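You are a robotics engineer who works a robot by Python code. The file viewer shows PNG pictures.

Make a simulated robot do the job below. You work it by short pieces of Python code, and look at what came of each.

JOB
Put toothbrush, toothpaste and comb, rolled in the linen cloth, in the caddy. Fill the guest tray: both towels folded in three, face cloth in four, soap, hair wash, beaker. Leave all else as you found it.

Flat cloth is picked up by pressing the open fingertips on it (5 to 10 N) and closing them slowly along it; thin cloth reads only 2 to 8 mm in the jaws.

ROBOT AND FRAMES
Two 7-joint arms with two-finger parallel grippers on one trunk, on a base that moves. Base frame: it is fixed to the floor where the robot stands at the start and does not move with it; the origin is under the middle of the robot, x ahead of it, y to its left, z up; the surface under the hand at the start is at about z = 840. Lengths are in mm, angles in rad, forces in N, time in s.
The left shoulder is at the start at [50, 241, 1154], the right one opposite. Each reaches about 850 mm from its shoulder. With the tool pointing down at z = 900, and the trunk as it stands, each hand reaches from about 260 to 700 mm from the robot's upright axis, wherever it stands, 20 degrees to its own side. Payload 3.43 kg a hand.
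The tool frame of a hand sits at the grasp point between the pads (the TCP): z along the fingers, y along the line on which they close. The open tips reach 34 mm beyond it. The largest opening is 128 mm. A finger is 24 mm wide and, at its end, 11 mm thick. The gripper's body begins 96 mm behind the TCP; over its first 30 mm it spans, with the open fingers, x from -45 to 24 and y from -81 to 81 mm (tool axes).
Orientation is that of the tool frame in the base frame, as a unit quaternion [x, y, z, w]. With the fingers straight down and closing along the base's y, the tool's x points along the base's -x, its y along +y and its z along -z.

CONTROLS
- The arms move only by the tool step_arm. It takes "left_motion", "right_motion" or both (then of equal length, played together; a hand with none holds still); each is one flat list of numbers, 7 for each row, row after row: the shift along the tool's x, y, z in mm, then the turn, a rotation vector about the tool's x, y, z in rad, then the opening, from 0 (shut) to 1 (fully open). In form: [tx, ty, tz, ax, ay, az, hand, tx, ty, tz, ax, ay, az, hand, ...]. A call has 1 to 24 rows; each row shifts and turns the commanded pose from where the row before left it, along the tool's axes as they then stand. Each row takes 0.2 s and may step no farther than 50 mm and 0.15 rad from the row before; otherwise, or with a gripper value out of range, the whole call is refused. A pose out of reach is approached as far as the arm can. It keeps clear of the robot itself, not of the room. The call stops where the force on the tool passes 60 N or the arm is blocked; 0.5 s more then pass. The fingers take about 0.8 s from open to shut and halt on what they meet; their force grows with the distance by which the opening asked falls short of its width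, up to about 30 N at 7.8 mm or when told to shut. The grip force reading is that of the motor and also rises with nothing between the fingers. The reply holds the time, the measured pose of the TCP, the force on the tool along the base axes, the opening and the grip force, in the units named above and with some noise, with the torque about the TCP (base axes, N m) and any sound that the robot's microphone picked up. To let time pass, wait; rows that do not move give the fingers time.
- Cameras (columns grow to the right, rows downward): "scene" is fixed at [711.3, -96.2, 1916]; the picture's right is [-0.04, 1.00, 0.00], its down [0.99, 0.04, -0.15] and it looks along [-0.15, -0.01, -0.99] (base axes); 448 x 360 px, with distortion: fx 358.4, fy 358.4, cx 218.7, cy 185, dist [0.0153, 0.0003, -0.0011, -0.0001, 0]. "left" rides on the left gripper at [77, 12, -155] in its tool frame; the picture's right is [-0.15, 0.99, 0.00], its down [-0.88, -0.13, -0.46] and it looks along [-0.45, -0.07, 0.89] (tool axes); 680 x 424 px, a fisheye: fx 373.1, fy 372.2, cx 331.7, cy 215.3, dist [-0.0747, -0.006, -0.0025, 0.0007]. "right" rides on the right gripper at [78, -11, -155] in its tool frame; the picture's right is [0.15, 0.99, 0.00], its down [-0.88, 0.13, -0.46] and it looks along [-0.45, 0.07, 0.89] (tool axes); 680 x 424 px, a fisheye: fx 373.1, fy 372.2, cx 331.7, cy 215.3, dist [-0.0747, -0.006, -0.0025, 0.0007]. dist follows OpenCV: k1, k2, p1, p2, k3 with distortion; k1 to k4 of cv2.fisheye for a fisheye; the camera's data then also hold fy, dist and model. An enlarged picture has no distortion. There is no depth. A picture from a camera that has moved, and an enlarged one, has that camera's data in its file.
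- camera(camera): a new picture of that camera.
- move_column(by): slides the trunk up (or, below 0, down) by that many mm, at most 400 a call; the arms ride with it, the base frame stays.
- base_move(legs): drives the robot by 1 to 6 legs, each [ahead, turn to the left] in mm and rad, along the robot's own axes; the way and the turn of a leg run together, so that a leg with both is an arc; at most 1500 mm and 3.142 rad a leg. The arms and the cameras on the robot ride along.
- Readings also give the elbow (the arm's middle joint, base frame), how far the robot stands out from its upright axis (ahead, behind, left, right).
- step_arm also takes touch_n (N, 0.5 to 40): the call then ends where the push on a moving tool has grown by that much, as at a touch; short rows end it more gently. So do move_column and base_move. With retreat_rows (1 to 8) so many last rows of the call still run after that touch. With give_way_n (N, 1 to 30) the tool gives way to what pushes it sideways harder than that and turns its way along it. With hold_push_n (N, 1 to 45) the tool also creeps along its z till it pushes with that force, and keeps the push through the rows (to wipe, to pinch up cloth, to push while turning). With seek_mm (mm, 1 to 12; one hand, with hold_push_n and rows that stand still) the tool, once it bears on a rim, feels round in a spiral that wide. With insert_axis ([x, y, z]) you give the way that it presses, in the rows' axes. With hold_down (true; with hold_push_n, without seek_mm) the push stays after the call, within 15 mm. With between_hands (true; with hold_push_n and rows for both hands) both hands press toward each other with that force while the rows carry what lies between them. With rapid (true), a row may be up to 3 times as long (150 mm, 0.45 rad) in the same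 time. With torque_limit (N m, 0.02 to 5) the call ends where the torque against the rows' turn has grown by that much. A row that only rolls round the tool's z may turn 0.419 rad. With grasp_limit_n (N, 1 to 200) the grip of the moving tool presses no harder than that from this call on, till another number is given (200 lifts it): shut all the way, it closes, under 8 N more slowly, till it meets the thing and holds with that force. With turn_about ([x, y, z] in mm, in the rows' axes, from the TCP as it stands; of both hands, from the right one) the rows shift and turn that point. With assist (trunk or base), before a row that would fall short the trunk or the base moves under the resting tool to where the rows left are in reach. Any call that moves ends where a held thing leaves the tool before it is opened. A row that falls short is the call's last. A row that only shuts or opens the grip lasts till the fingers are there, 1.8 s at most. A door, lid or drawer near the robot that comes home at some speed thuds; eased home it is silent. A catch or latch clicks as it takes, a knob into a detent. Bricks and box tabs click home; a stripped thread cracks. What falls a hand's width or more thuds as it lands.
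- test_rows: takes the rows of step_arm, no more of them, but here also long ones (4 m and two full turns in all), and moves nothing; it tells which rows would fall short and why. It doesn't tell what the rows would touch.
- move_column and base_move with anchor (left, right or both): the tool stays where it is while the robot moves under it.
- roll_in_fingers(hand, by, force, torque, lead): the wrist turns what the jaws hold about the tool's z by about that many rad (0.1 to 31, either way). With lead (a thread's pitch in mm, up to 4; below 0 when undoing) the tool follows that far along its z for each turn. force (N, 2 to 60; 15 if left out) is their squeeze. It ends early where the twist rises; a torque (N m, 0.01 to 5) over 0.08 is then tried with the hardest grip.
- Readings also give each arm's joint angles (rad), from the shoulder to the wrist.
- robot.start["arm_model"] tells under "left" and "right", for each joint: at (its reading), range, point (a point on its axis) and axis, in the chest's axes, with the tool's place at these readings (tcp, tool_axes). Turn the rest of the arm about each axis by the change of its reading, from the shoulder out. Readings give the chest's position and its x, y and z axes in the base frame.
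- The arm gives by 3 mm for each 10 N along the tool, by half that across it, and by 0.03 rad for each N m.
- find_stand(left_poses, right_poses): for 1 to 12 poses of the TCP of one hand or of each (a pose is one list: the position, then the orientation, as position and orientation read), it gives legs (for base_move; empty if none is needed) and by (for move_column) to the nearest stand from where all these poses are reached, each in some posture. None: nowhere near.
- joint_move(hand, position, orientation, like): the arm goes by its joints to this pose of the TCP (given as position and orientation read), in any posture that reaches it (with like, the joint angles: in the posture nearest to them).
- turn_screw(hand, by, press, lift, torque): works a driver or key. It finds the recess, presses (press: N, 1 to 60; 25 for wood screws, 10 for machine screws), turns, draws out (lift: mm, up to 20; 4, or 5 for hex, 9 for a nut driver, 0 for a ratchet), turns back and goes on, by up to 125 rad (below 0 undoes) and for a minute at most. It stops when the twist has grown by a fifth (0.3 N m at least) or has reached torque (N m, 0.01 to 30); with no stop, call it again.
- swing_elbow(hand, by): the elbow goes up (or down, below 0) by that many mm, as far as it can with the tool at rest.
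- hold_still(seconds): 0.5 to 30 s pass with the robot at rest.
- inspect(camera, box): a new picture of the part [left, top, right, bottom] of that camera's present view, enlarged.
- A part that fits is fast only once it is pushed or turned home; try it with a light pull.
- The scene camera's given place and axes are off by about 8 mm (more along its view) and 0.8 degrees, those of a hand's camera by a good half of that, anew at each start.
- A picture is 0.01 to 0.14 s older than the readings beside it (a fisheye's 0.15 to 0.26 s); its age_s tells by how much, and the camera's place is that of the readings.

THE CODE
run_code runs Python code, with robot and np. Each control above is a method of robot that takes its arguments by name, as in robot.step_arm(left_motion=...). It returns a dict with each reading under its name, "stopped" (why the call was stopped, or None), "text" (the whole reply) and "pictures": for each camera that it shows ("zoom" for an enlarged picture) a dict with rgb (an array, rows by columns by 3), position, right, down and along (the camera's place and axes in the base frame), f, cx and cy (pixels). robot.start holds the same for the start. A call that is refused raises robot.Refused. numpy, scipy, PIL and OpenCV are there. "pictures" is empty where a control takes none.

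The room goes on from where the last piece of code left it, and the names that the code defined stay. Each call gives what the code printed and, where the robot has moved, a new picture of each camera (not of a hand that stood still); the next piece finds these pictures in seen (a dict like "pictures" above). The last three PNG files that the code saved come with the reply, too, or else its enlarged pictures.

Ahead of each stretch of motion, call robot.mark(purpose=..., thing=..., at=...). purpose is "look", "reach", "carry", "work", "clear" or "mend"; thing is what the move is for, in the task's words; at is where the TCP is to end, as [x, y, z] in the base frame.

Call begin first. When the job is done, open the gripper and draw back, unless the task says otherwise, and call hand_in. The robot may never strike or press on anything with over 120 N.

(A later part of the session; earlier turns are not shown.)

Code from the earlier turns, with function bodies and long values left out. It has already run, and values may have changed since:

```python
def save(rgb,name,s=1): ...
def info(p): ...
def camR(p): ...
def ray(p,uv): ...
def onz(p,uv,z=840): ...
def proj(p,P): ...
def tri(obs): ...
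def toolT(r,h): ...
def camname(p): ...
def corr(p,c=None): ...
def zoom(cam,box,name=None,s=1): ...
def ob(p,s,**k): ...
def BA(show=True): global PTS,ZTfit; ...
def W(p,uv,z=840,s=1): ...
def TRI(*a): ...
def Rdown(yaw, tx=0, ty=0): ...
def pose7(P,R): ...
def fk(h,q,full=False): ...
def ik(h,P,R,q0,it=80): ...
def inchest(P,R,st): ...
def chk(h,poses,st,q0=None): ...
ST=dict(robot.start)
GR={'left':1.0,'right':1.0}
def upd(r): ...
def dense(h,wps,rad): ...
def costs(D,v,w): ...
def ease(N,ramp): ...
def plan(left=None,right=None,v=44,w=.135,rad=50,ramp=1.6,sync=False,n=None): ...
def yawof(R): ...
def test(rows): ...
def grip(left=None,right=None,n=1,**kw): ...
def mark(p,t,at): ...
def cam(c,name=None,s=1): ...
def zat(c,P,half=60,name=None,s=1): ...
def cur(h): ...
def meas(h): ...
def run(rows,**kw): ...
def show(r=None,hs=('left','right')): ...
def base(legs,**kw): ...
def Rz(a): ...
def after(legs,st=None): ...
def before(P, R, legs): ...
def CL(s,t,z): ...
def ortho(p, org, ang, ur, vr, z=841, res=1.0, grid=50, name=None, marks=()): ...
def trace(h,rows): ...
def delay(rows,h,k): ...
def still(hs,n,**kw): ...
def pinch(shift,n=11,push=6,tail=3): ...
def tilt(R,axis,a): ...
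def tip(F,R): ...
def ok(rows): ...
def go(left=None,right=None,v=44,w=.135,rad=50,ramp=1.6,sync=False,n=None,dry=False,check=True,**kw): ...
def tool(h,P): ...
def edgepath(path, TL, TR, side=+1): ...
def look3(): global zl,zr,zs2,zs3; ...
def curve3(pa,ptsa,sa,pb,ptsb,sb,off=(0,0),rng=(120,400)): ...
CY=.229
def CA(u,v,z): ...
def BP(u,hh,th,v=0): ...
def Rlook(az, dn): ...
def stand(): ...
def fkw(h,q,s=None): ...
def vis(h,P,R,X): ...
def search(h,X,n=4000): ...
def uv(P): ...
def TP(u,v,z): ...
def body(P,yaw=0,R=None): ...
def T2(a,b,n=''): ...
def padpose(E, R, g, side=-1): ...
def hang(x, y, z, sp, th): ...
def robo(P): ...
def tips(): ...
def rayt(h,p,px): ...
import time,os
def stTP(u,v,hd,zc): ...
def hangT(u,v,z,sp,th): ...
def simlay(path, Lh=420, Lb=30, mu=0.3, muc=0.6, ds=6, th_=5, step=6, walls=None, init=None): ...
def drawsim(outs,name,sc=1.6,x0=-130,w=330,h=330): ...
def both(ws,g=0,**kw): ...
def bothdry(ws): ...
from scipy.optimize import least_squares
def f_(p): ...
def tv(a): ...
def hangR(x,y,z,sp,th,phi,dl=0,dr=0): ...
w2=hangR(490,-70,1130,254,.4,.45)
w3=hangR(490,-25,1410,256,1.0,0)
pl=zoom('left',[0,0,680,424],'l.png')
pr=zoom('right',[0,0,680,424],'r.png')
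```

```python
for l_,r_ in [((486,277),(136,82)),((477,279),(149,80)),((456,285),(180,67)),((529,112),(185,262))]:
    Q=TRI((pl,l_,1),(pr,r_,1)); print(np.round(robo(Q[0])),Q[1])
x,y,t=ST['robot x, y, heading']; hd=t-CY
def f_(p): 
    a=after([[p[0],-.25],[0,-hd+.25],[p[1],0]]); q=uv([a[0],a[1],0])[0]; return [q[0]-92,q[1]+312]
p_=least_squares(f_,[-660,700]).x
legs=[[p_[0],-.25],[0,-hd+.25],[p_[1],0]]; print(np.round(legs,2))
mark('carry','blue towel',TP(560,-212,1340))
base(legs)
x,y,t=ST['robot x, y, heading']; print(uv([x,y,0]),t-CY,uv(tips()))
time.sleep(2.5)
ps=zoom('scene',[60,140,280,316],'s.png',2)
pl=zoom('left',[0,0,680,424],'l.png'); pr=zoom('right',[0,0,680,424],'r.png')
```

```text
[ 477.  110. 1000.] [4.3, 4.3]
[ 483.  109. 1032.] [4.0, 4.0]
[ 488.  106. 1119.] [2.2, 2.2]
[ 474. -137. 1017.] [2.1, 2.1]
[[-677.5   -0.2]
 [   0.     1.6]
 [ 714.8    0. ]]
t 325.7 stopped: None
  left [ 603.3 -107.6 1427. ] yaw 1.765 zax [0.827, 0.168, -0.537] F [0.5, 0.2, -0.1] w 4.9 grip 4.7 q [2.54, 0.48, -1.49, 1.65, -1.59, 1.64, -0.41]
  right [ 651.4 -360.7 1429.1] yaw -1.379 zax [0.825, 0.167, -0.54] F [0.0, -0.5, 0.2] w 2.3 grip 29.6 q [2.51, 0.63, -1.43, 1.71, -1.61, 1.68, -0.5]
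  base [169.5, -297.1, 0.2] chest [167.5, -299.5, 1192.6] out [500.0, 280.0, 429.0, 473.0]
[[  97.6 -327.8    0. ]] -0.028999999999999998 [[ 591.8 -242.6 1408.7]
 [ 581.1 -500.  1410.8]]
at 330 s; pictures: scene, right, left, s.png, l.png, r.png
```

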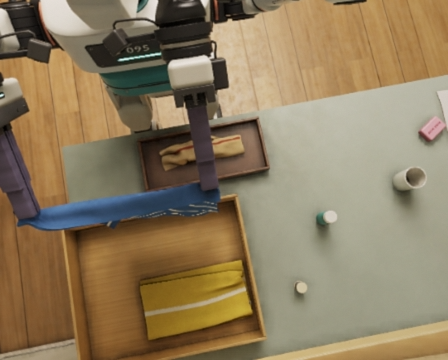

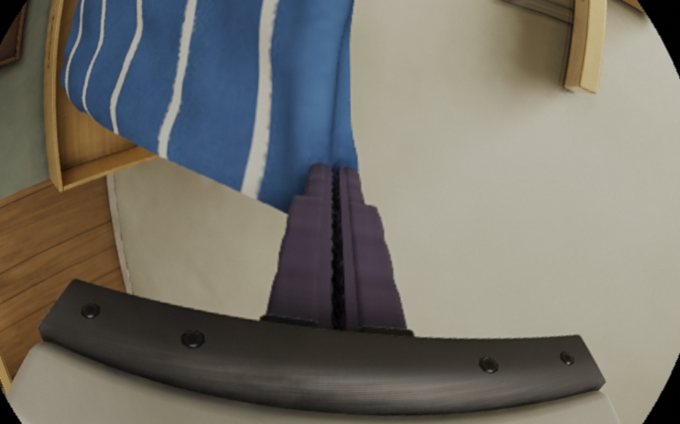

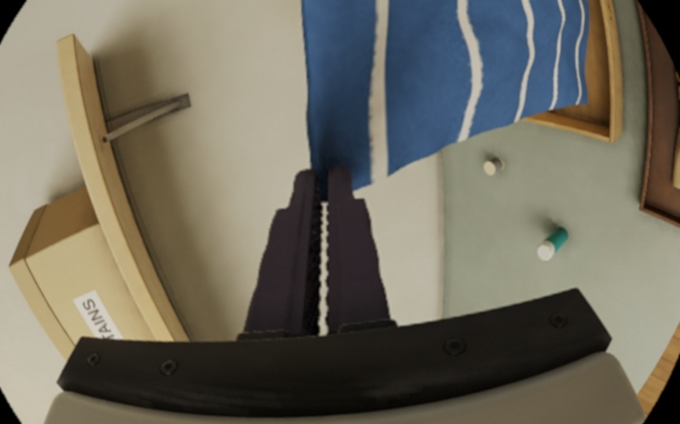

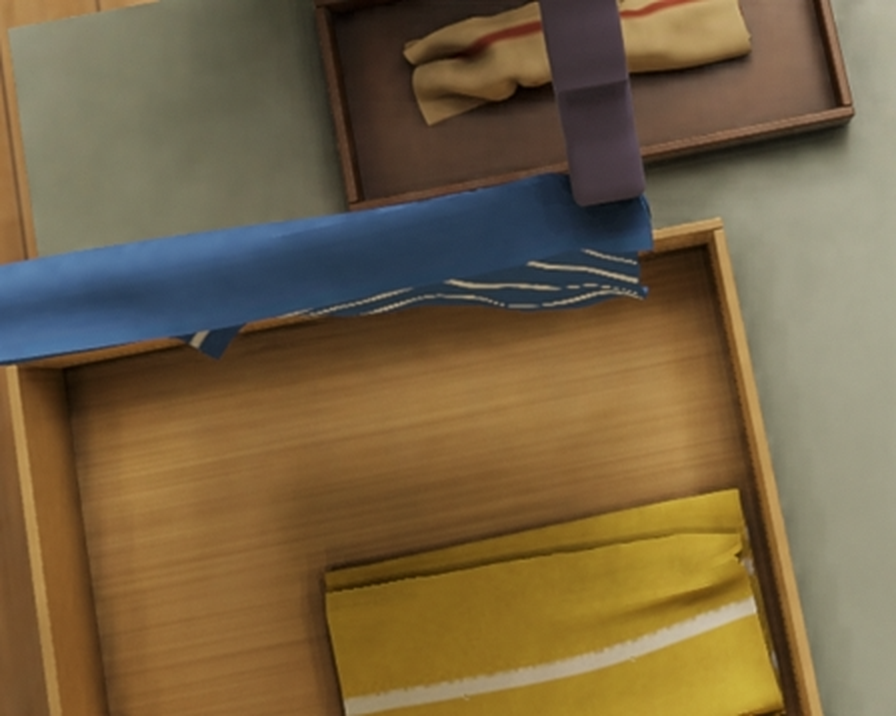

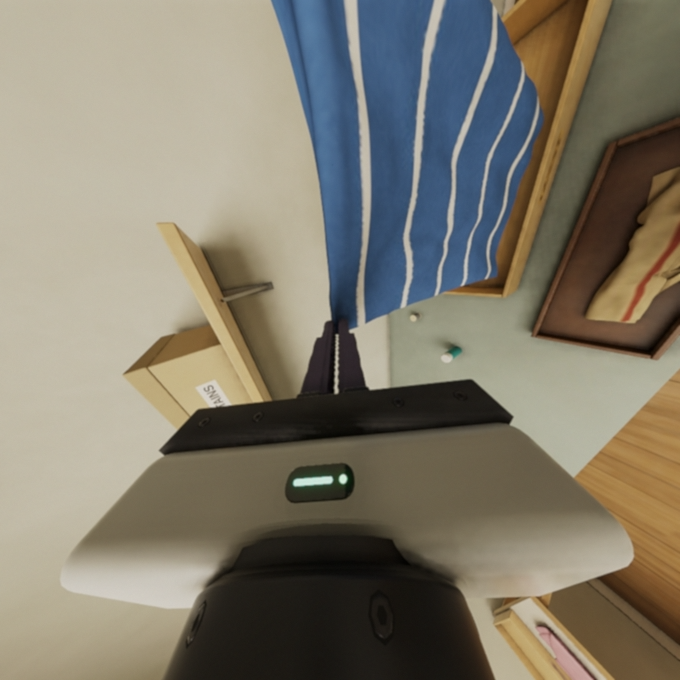

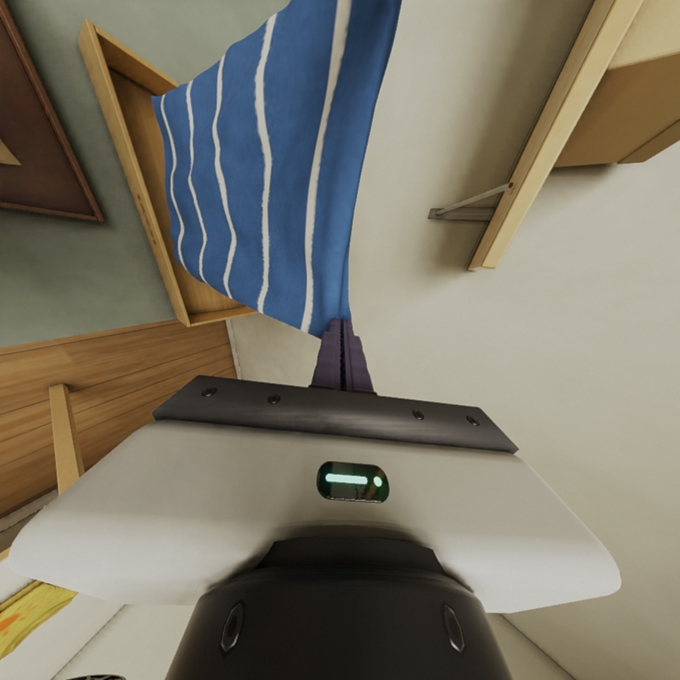

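```python
for l_,r_ in [((497,275),(151,96)),((486,279),(163,95)),((464,285),(191,81)),((436,295),(225,53)),((402,307),(274,15)),((539,100),(188,272)),((523,64),(202,282)),((494,8),(227,297))]:
    Q=TRI((pl,l_,1),(pr,r_,1)); print(np.round(uv(Q[0])),Q[1])
Q=TRI((pl,(497,275),1),(ps,(647,292),2)); print('L corner',np.round(uv(Q[0])),Q[1])
Q=TRI((pr,(188,272),1),(ps,(195,343),2)); print('R s5',np.round(uv(Q[0])),Q[1])
for zz in(960,980,1000): print(zz,np.round(uv(W(ps,(220,358),zz,2))))
print(np.round(uv(W(pr,[(260,312),(304,330)],1270))),np.round(uv(W(pr,[(304,330)],1355))),np.round(uv(W(pl,[(360,325)],1355))))
a1=zoom('left',[480,0,640,160],'a1.png'); a2=zoom('right',[40,20,200,180],'a2.png')
```

```text
[[ 575. -240. 1003.]] [12.9, 12.9]
[[ 592. -232. 1005.]] [12.0, 12.0]
[[ 596. -237. 1100.]] [10.8, 10.8]
[[ 601. -234. 1187.]] [7.7, 7.7]
[[ 608. -232. 1271.]] [4.2, 4.2]
[[ 583. -514.  948.]] [3.2, 3.2]
[[ 567. -511. 1079.]] [1.0, 1.0]
[[ 562. -515. 1189.]] [1.6, 1.6]
L corner [[ 594. -224.  891.]] [4.0, 4.0]
R s5 [[ 577. -512.  987.]] [5.1, 5.1]
960 [[ 588. -511.  960.]]
980 [[ 590. -505.  980.]]
1000 [[ 592. -500. 1000.]]
[[ 569. -520. 1270.]
 [ 671. -584. 1270.]] [[ 581. -524. 1355.]] [[ 616. -224. 1355.]]
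at 331 s; pictures: a1.png, a2.png
```

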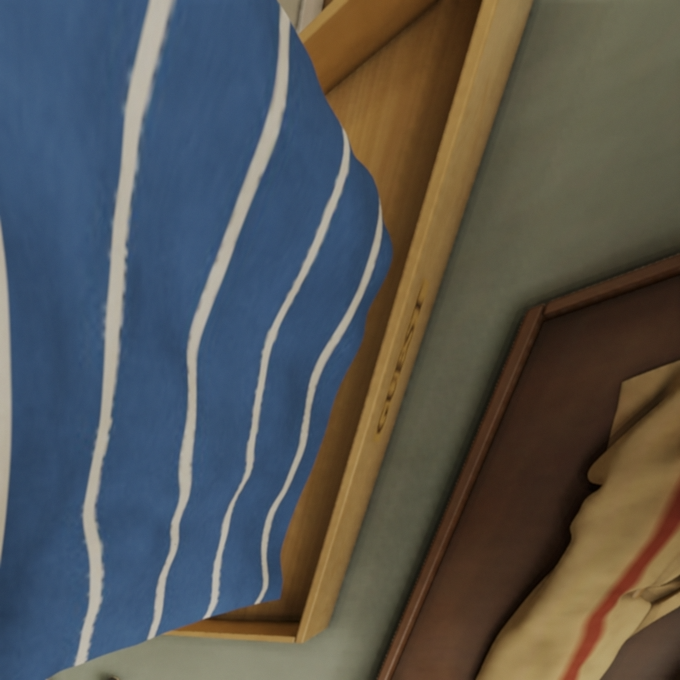

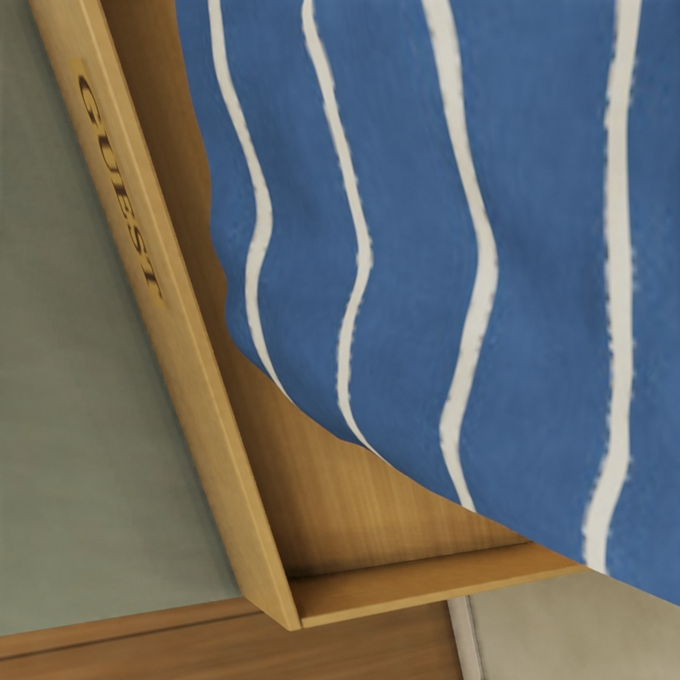

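```python
both([(602,-341,1392,258,1.0),(598,-340,1335,258,.95),(578,-340,1314,258,.92)],v=20,rad=20)
time.sleep(2)
ps=zoom('scene',[60,140,280,316],'a.png',2)
pl=zoom('left',[0,0,680,424],'l.png'); pr=zoom('right',[0,0,680,424],'r.png')
```

```text
t 333.2 stopped: None
  left [ 584.7  -80.1 1336.5] yaw 1.804 zax [0.773, 0.179, -0.608] F [0.3, 0.8, 0.2] w 4.9 grip 4.0 q [2.45, 0.64, -1.52, 1.95, -1.59, 1.64, -0.24]
  right [ 642.9 -330.6 1334.9] yaw -1.335 zax [0.776, 0.183, -0.603] F [-1.0, 0.1, -0.7] w 2.3 grip 30.2 q [2.38, 0.65, -1.46, 1.95, -1.63, 1.62, -0.3]
at 335 s; pictures: scene, right, left, a.png, l.png, r.png
```

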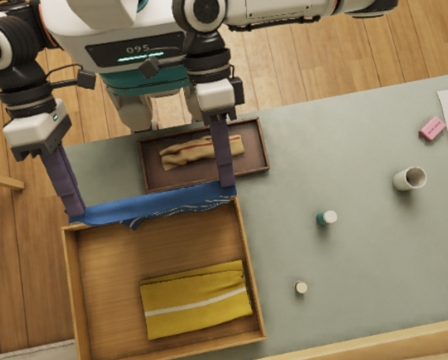

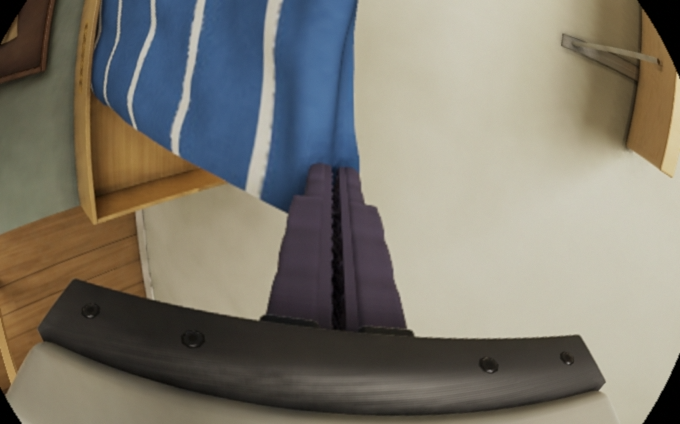

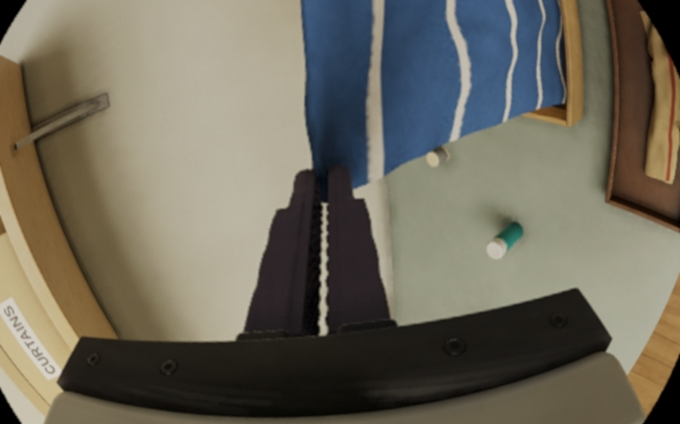

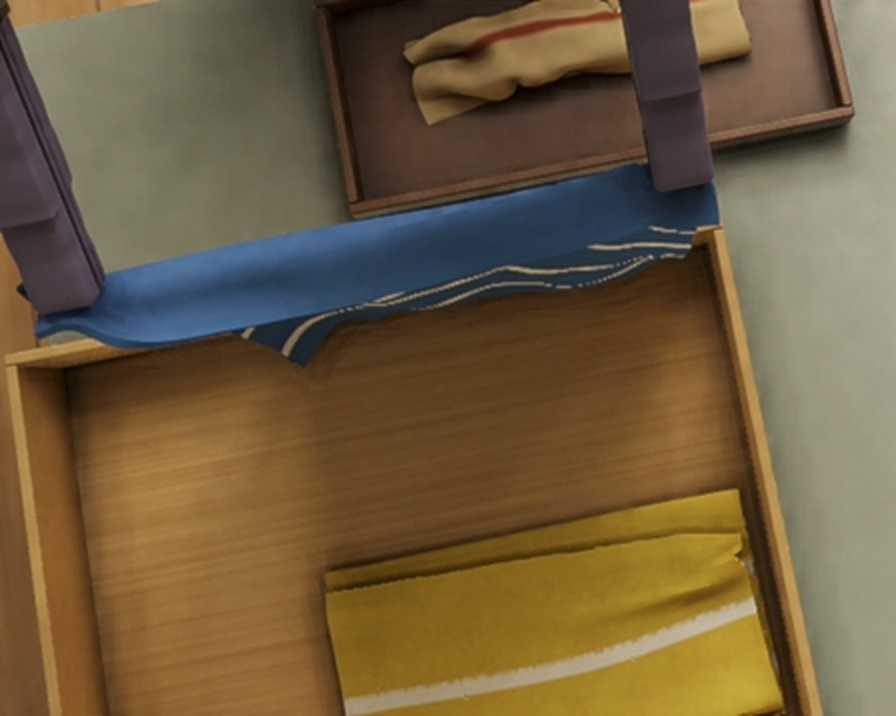

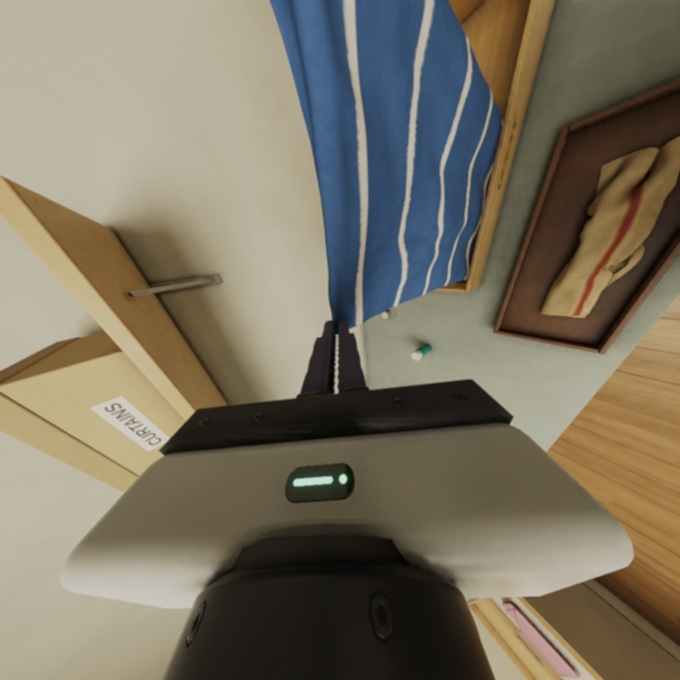

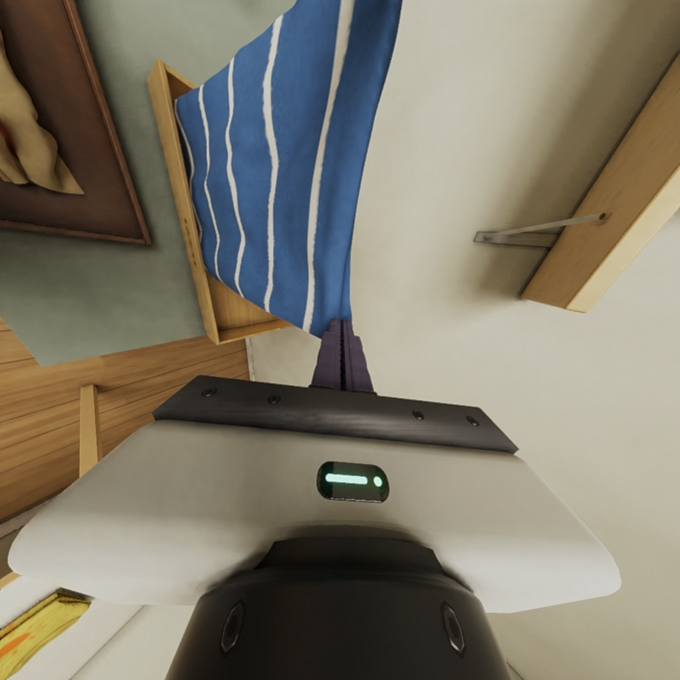

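```python
mark('work','fold blue towel in three',TP(680,-211,1200))
both([(596,-340,1294,258,.9),(634,-340,1256,258,.8),(697,-340,1174,258,.62)],v=22,rad=20)
print(uv(tips()))
time.sleep(1)
ps=zoom('scene',[60,140,280,316],'a.png',2)
pl=zoom('left',[0,0,680,424],'l.png'); pr=zoom('right',[0,0,680,424],'r.png')
```

```text
t 337.7 stopped: None
  left [ 705.6  -53.3 1202.8] yaw 1.805 zax [0.571, 0.13, -0.81] F [0.1, -0.7, -1.3] w 4.9 grip 3.7 q [2.12, 0.54, -1.68, 1.61, -1.65, 1.44, -0.46]
  right [ 764.9 -303.6 1201.1] yaw -1.342 zax [0.563, 0.133, -0.816] F [-0.6, 0.9, -0.5] w 2.3 grip 30.3 q [2.08, 0.52, -1.62, 1.57, -1.66, 1.45, -0.54]
[[ 695.  -212.2 1175.3]
 [ 695.7 -469.3 1173.4]]
at 339 s; pictures: scene, right, left, a.png, l.png, r.png
```

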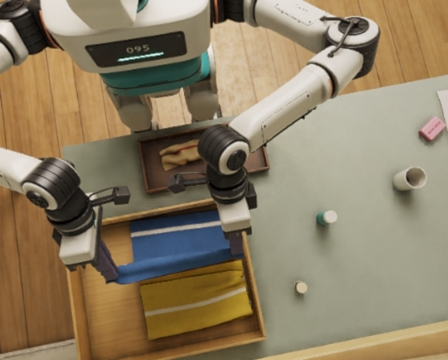

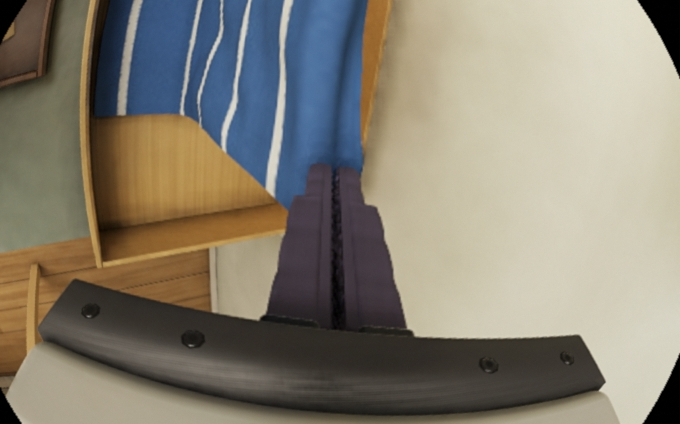

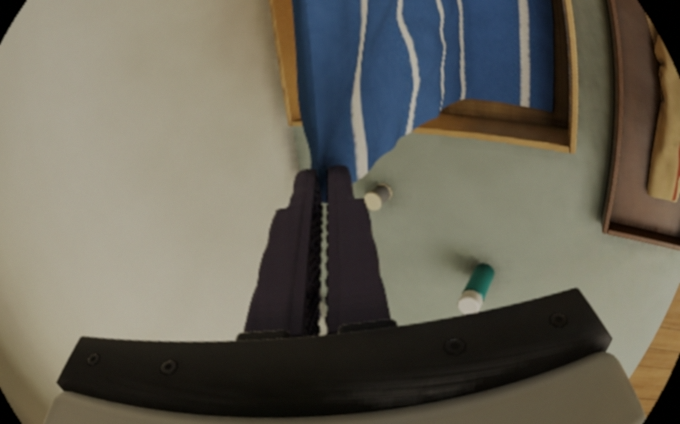

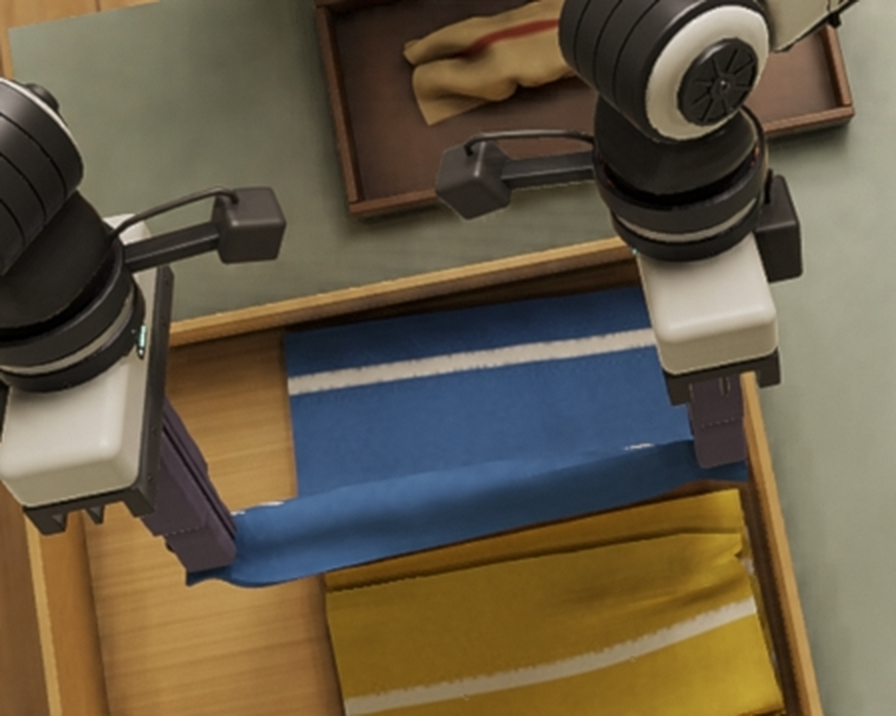

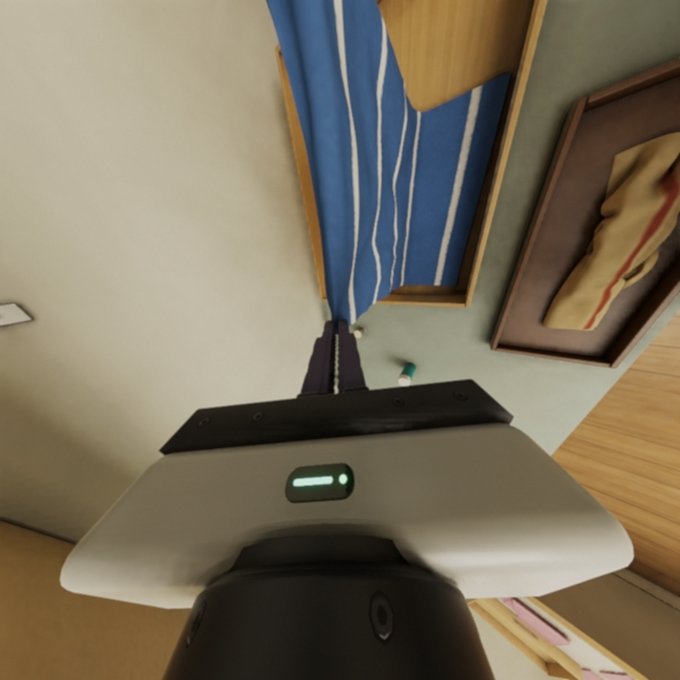

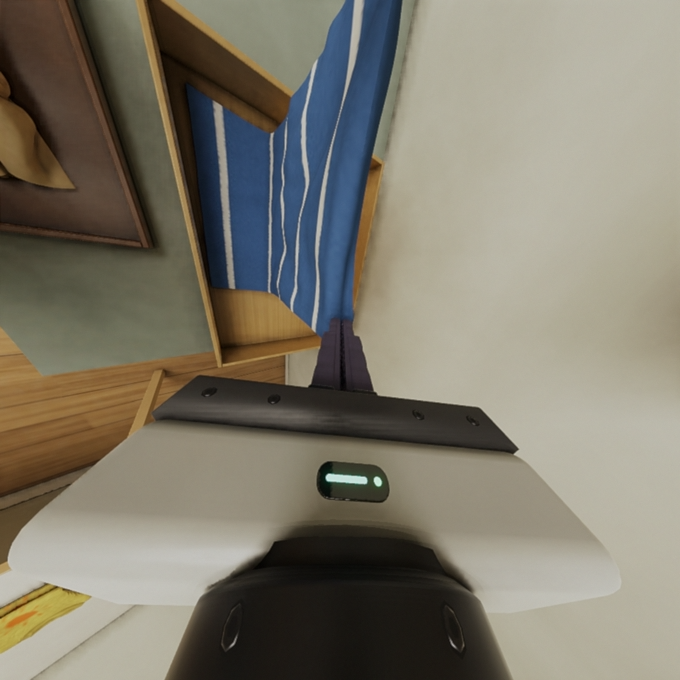

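```python
print(np.round(uv(W(ps,[(286,333),(640,286),(288,387),(652,336),(298,495)],851,2))).tolist())
print(np.round(uv(W(pl,[(455,286),(437,285),(402,286),(511,72),(478,87),(419,112)],851))).tolist())
print(np.round(uv(W(pr,[(187,84),(217,102),(271,133),(208,287),(231,289),(270,292)],851))).tolist())
```

```text
[[570.0, -490.0, 851.0], [588.0, -231.0, 851.0], [609.0, -495.0, 851.0], [625.0, -230.0, 851.0], [686.0, -500.0, 851.0]]
[[587.0, -196.0, 851.0], [624.0, -200.0, 851.0], [708.0, -200.0, 851.0], [568.0, -493.0, 851.0], [605.0, -496.0, 851.0], [690.0, -506.0, 851.0]]
[[592.0, -198.0, 851.0], [628.0, -199.0, 851.0], [711.0, -199.0, 851.0], [565.0, -494.0, 851.0], [608.0, -497.0, 851.0], [696.0, -502.0, 851.0]]
at 339 s; pictures: none, as the robot has not moved
```

```python
def hangT(u,v,z,sp,th,phi=0):
    return [tip(TP(u,v,z)+Rz(CY+phi)@[0,s*sp/2,0],Rz(CY+phi)@tilt(Rdown(s*np.pi/2),[0,1,0],-th)) for s in(1,-1)]
both([(706,-349,1160,258,.6,-.06),(673,-347,1117,258,.52,-.065),(584,-341,1025,258,.35,-.065)],v=22,rad=20)
print(uv(tips()))
time.sleep(.7)
ps=zoom('scene',[60,140,280,316],'a.png',2)
pl=zoom('left',[0,0,680,424],'l.png'); pr=zoom('right',[0,0,680,424],'r.png')
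```

```text
t 341.9 stopped: None
  left [ 614.5  -73.5 1056.3] yaw 1.733 zax [0.338, 0.051, -0.94] F [0.2, 0.0, -0.4] w 4.8 grip 3.6 q [1.97, 0.66, -1.76, 1.95, -1.59, 1.39, -0.32]
  right [ 655.8 -330.8 1054.8] yaw -1.406 zax [0.337, 0.05, -0.94] F [0.5, 0.5, 0.8] w 2.3 grip 30.2 q [1.94, 0.63, -1.72, 1.97, -1.61, 1.46, -0.2]
[[ 593.4 -212.  1024.4]
 [ 575.1 -472.  1022.8]]
at 342 s; pictures: scene, right, left, a.png, l.png, r.png
```

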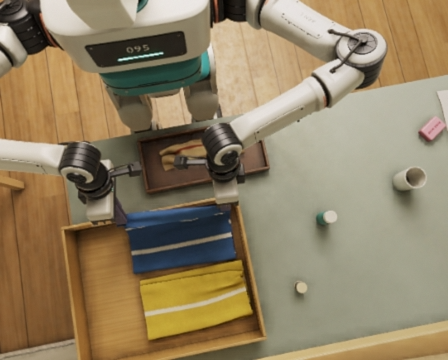

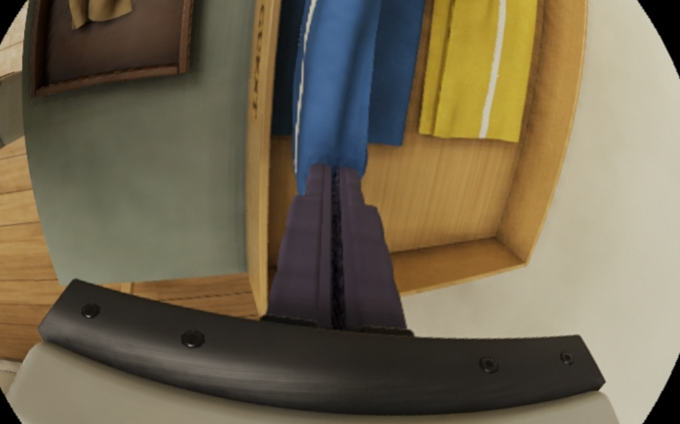

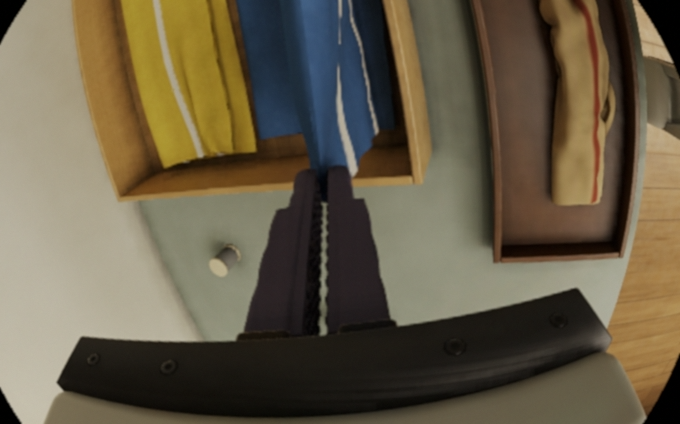

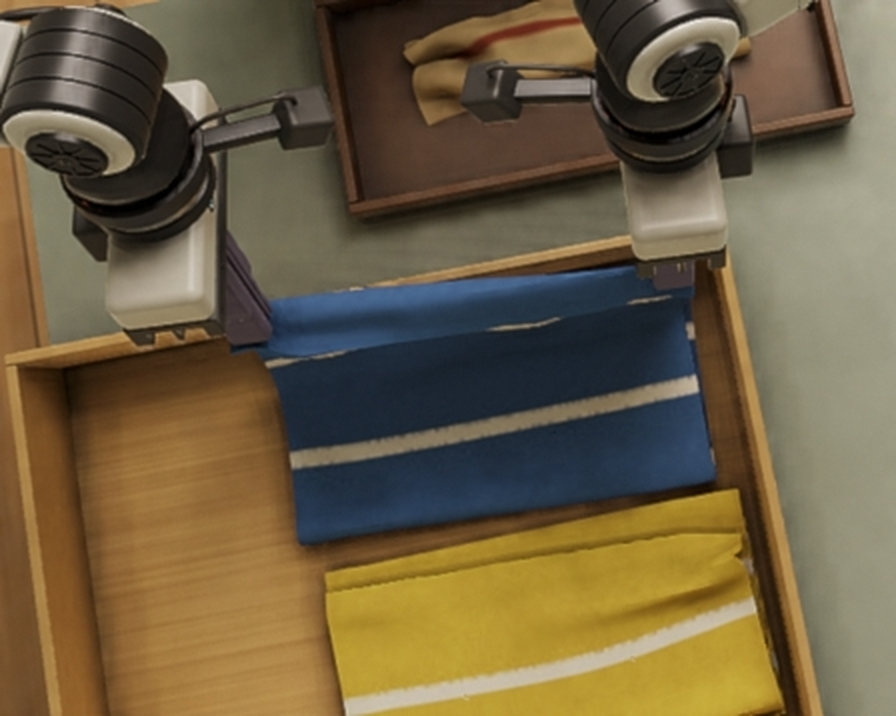

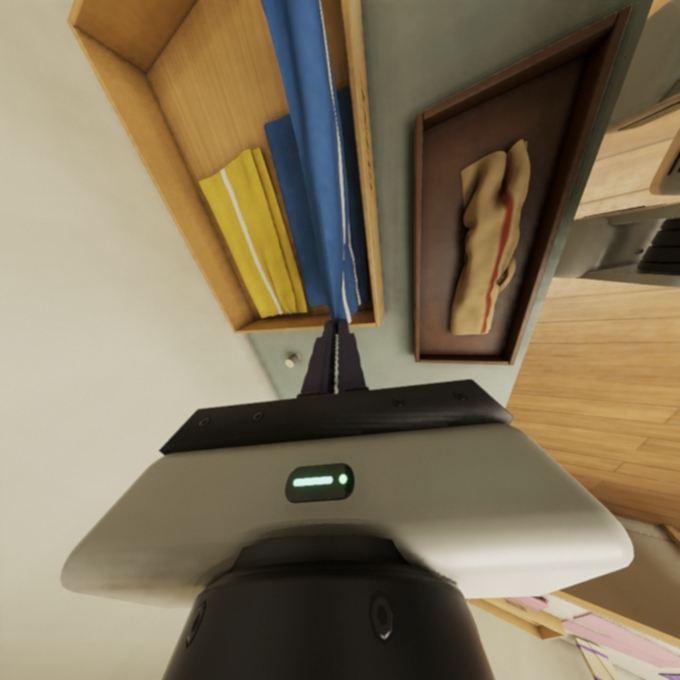

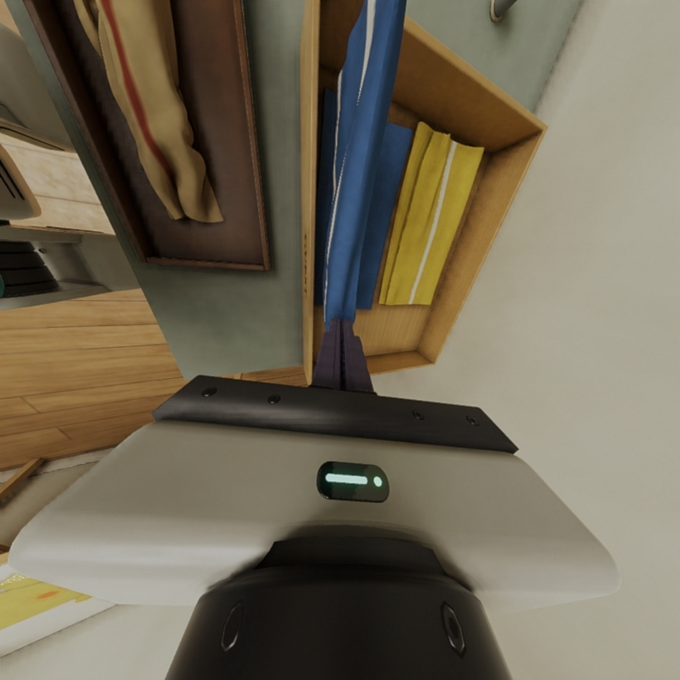

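```python
print(np.round(uv(W(ps,[(300,544),(500,518),(715,479)],858,2))).tolist())
print(np.round(uv(W(ps,[(291,461),(500,424),(697,383)],864,2))).tolist())
print(np.round(uv(W(ps,[(327,573),(738,490)],858,2))).tolist())
```

```text
[[720.0, -503.0, 858.0], [730.0, -361.0, 858.0], [734.0, -206.0, 858.0]]
[[662.0, -498.0, 864.0], [665.0, -348.0, 864.0], [665.0, -205.0, 864.0]]
[[743.0, -487.0, 858.0], [745.0, -191.0, 858.0]]
at 342 s; pictures: none, as the robot has not moved
```

```python
both([(586,-342,1000,258,.28,-.055),(628,-345,961,258,.15,-.045),(682,-349,900,258,.03,-.04)],v=18,rad=20)
print(uv(tips()))
time.sleep(.5)
ps=zoom('scene',[60,140,280,316],'a.png',2)
pl=zoom('left',[100,0,560,330],'l.png'); pr=zoom('right',[100,0,560,330],'r.png')
```

```text
t 345.0 stopped: None
  left [717.3 -59.8 935.6] yaw 1.761 zax [0.032, 0.01, -0.999] F [-0.5, -0.3, 0.2] w 4.8 grip 3.6 q [1.65, 0.31, -1.8, 1.09, -1.44, 1.4, -0.81]
  right [ 766.2 -312.2  934.3] yaw -1.384 zax [0.032, 0.007, -0.999] F [-0.9, -1.0, -0.9] w 2.3 grip 30.1 q [1.62, 0.34, -1.76, 1.12, -1.48, 1.42, -0.78]
[[ 686.1 -221.   901.6]
 [ 676.4 -478.   900.3]]
at 345 s; pictures: scene, right, left, a.png, l.png, r.png
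```

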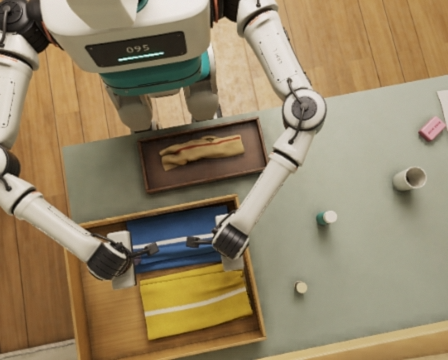

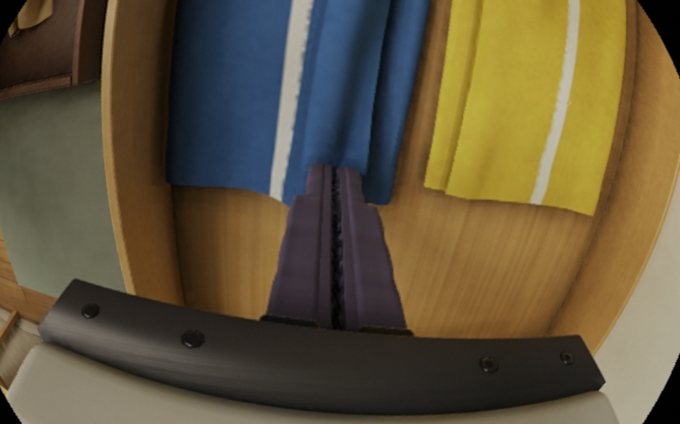

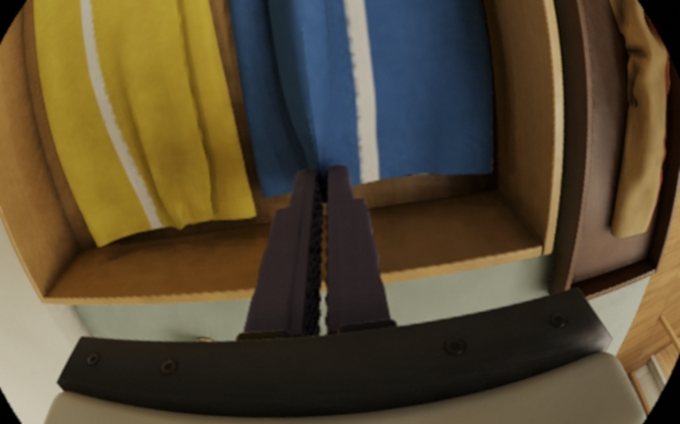

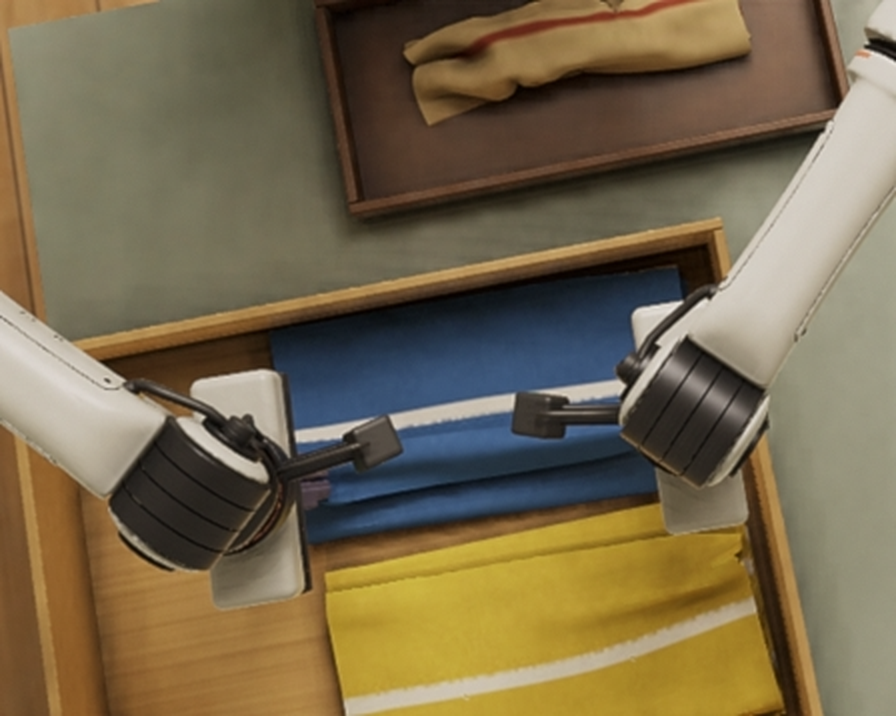

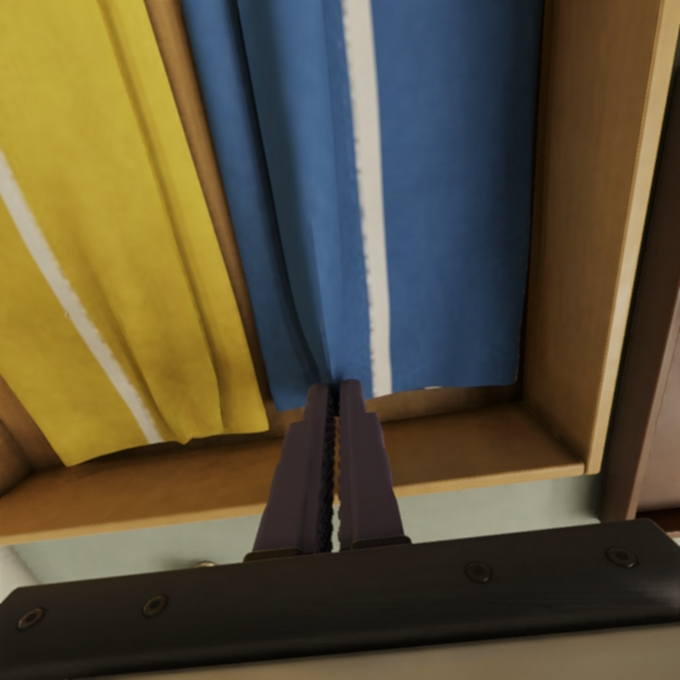

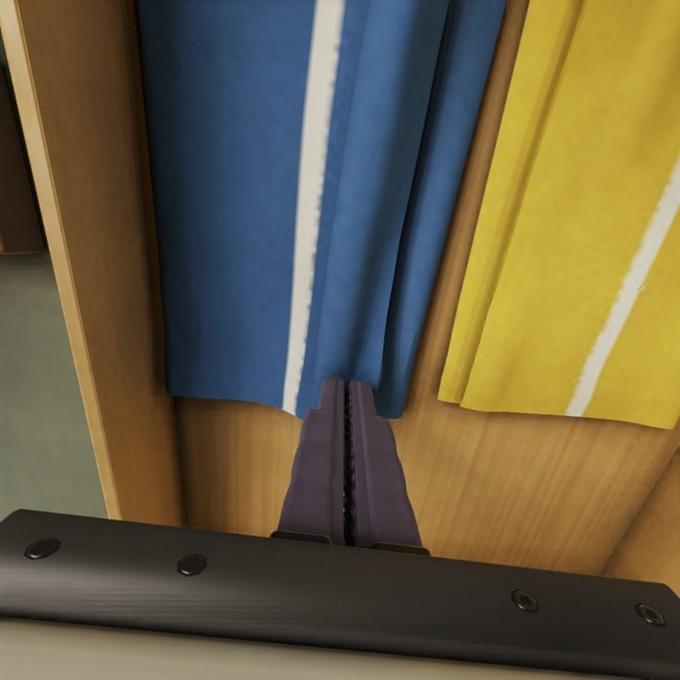

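```python
print(np.round(uv(W(ps,[(271,328),(678,265),(296,437),(620,387)],866,2))).tolist())
both([(697,-350,872,258,0,-.035)],v=12)
H=hangT(709,-350,873,258,0,-.035)
mark('clear','blue towel',H[0][0])
go(left=[(*H[0],30)],right=[(*H[1],30)],v=3,ramp=0,sync=True)
time.sleep(.5)
a1=zat('left',tips()[0],110,'a1.png'); a2=zat('right',tips()[1],110,'a2.png')
```

```text
[[566.0, -497.0, 866.0], [579.0, -201.0, 866.0], [646.0, -492.0, 866.0], [657.0, -259.0, 866.0]]
t 346.3 stopped: None
  left [732.9 -56.8 906.1] yaw 1.761 zax [0.002, -0.001, -1.0] F [0.4, 0.3, 1.3] w 4.8 grip 3.7 q [1.58, 0.23, -1.8, 0.91, -1.42, 1.4, -0.92]
  right [ 782.4 -310.1  906.6] yaw -1.377 zax [0.006, 0.001, -1.0] F [-0.2, 0.4, -0.4] w 2.3 grip 30.3 q [1.56, 0.26, -1.76, 0.94, -1.47, 1.41, -0.89]
t 348.1 stopped: None
  left [745.6 -54.1 906. ] yaw 1.769 zax [0.0, -0.0, -1.0] F [0.4, 0.9, -0.2] w 29.8 grip 0.0 q [1.57, 0.18, -1.79, 0.79, -1.42, 1.41, -0.97]
  right [ 795.7 -308.1  907.5] yaw -1.378 zax [-0.003, 0.003, -1.0] F [0.0, -0.1, -0.4] w 30.2 grip 0.0 q [1.55, 0.21, -1.75, 0.81, -1.46, 1.43, -0.96]
at 348 s; pictures: scene, right, left, a1.png, a2.png
```

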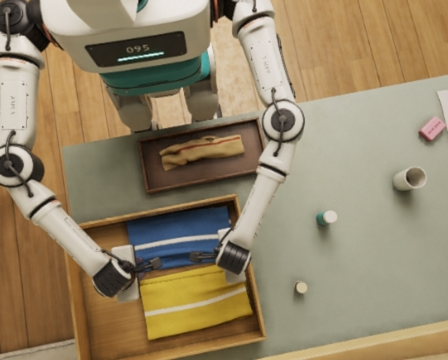

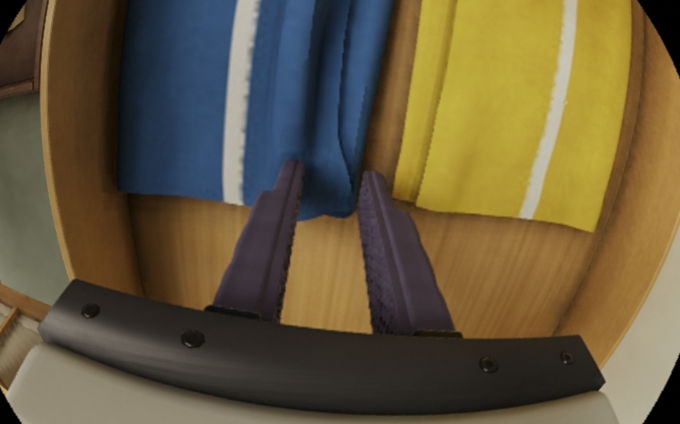

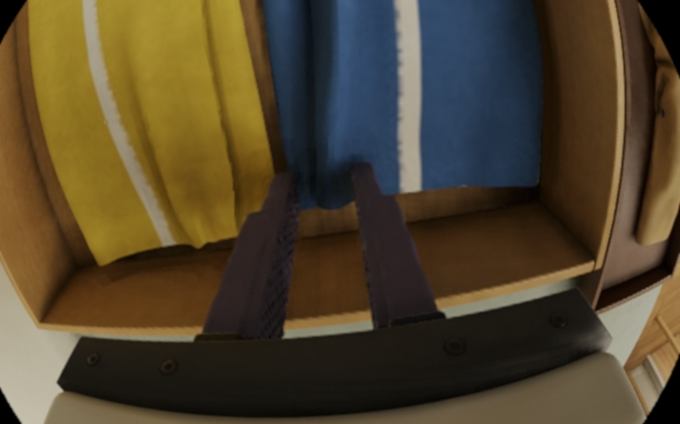

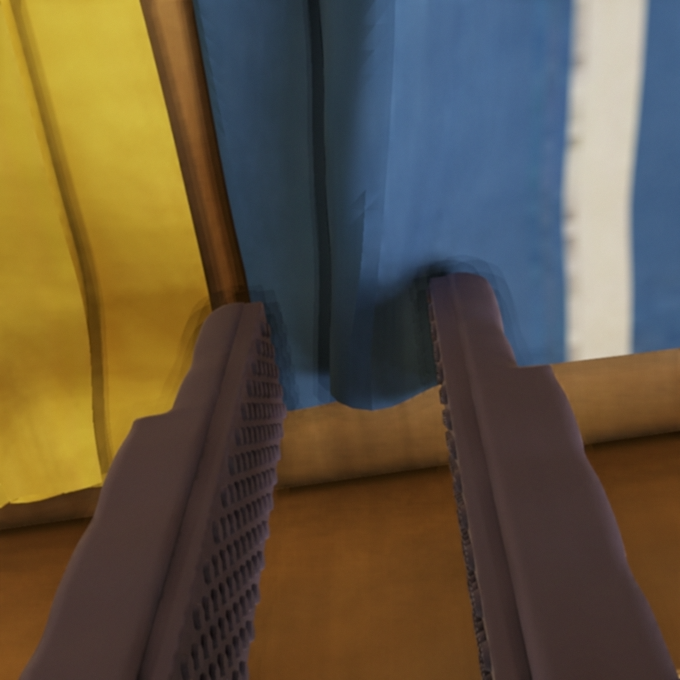

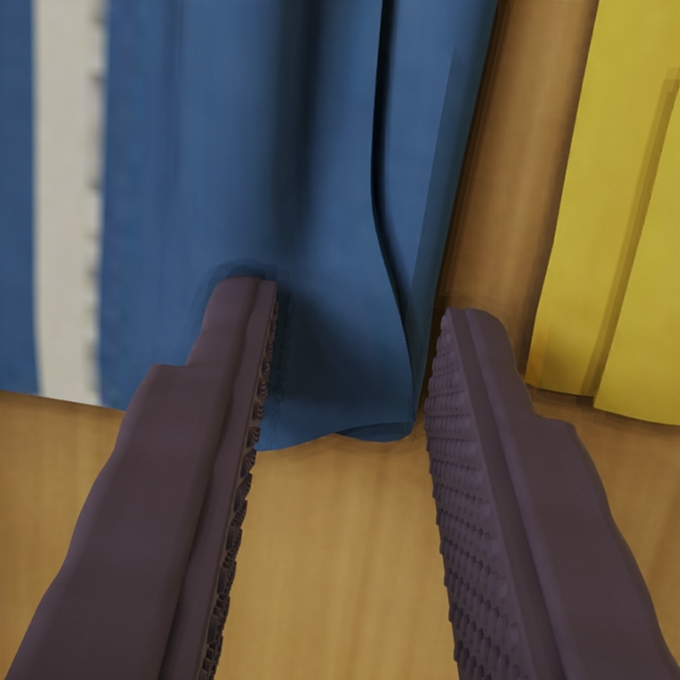

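```python
up=hangT(703,-350,935,258,0.05,-.03); tr=hang(470,0,1030,240,0)
mark('clear','blue towel',tr[0][0])
go(left=[(*up[0],32),(*tr[0],36)],right=[(*up[1],32),(*tr[1],36)],sync=True,rad=30)
ps=zoom('scene',[100,190,290,350],'s.png',2)
pl=zoom('left',[0,0,680,424],'l.png')
```

```text
t 350.1 stopped: None
  left [ 606.8  -86.  1062.9] yaw 1.768 zax [0.003, 0.003, -1.0] F [0.5, -0.7, 0.1] w 35.9 grip 0.1 q [1.93, 0.52, -1.72, 1.61, -1.27, 1.59, -0.49]
  right [ 654.3 -322.1 1065.8] yaw -1.365 zax [0.0, -0.003, -1.0] F [-0.2, 0.0, 0.0] w 35.9 grip 0.0 q [1.89, 0.51, -1.66, 1.61, -1.3, 1.63, -0.48]
at 350 s; pictures: scene, right, left, s.png, l.png
```

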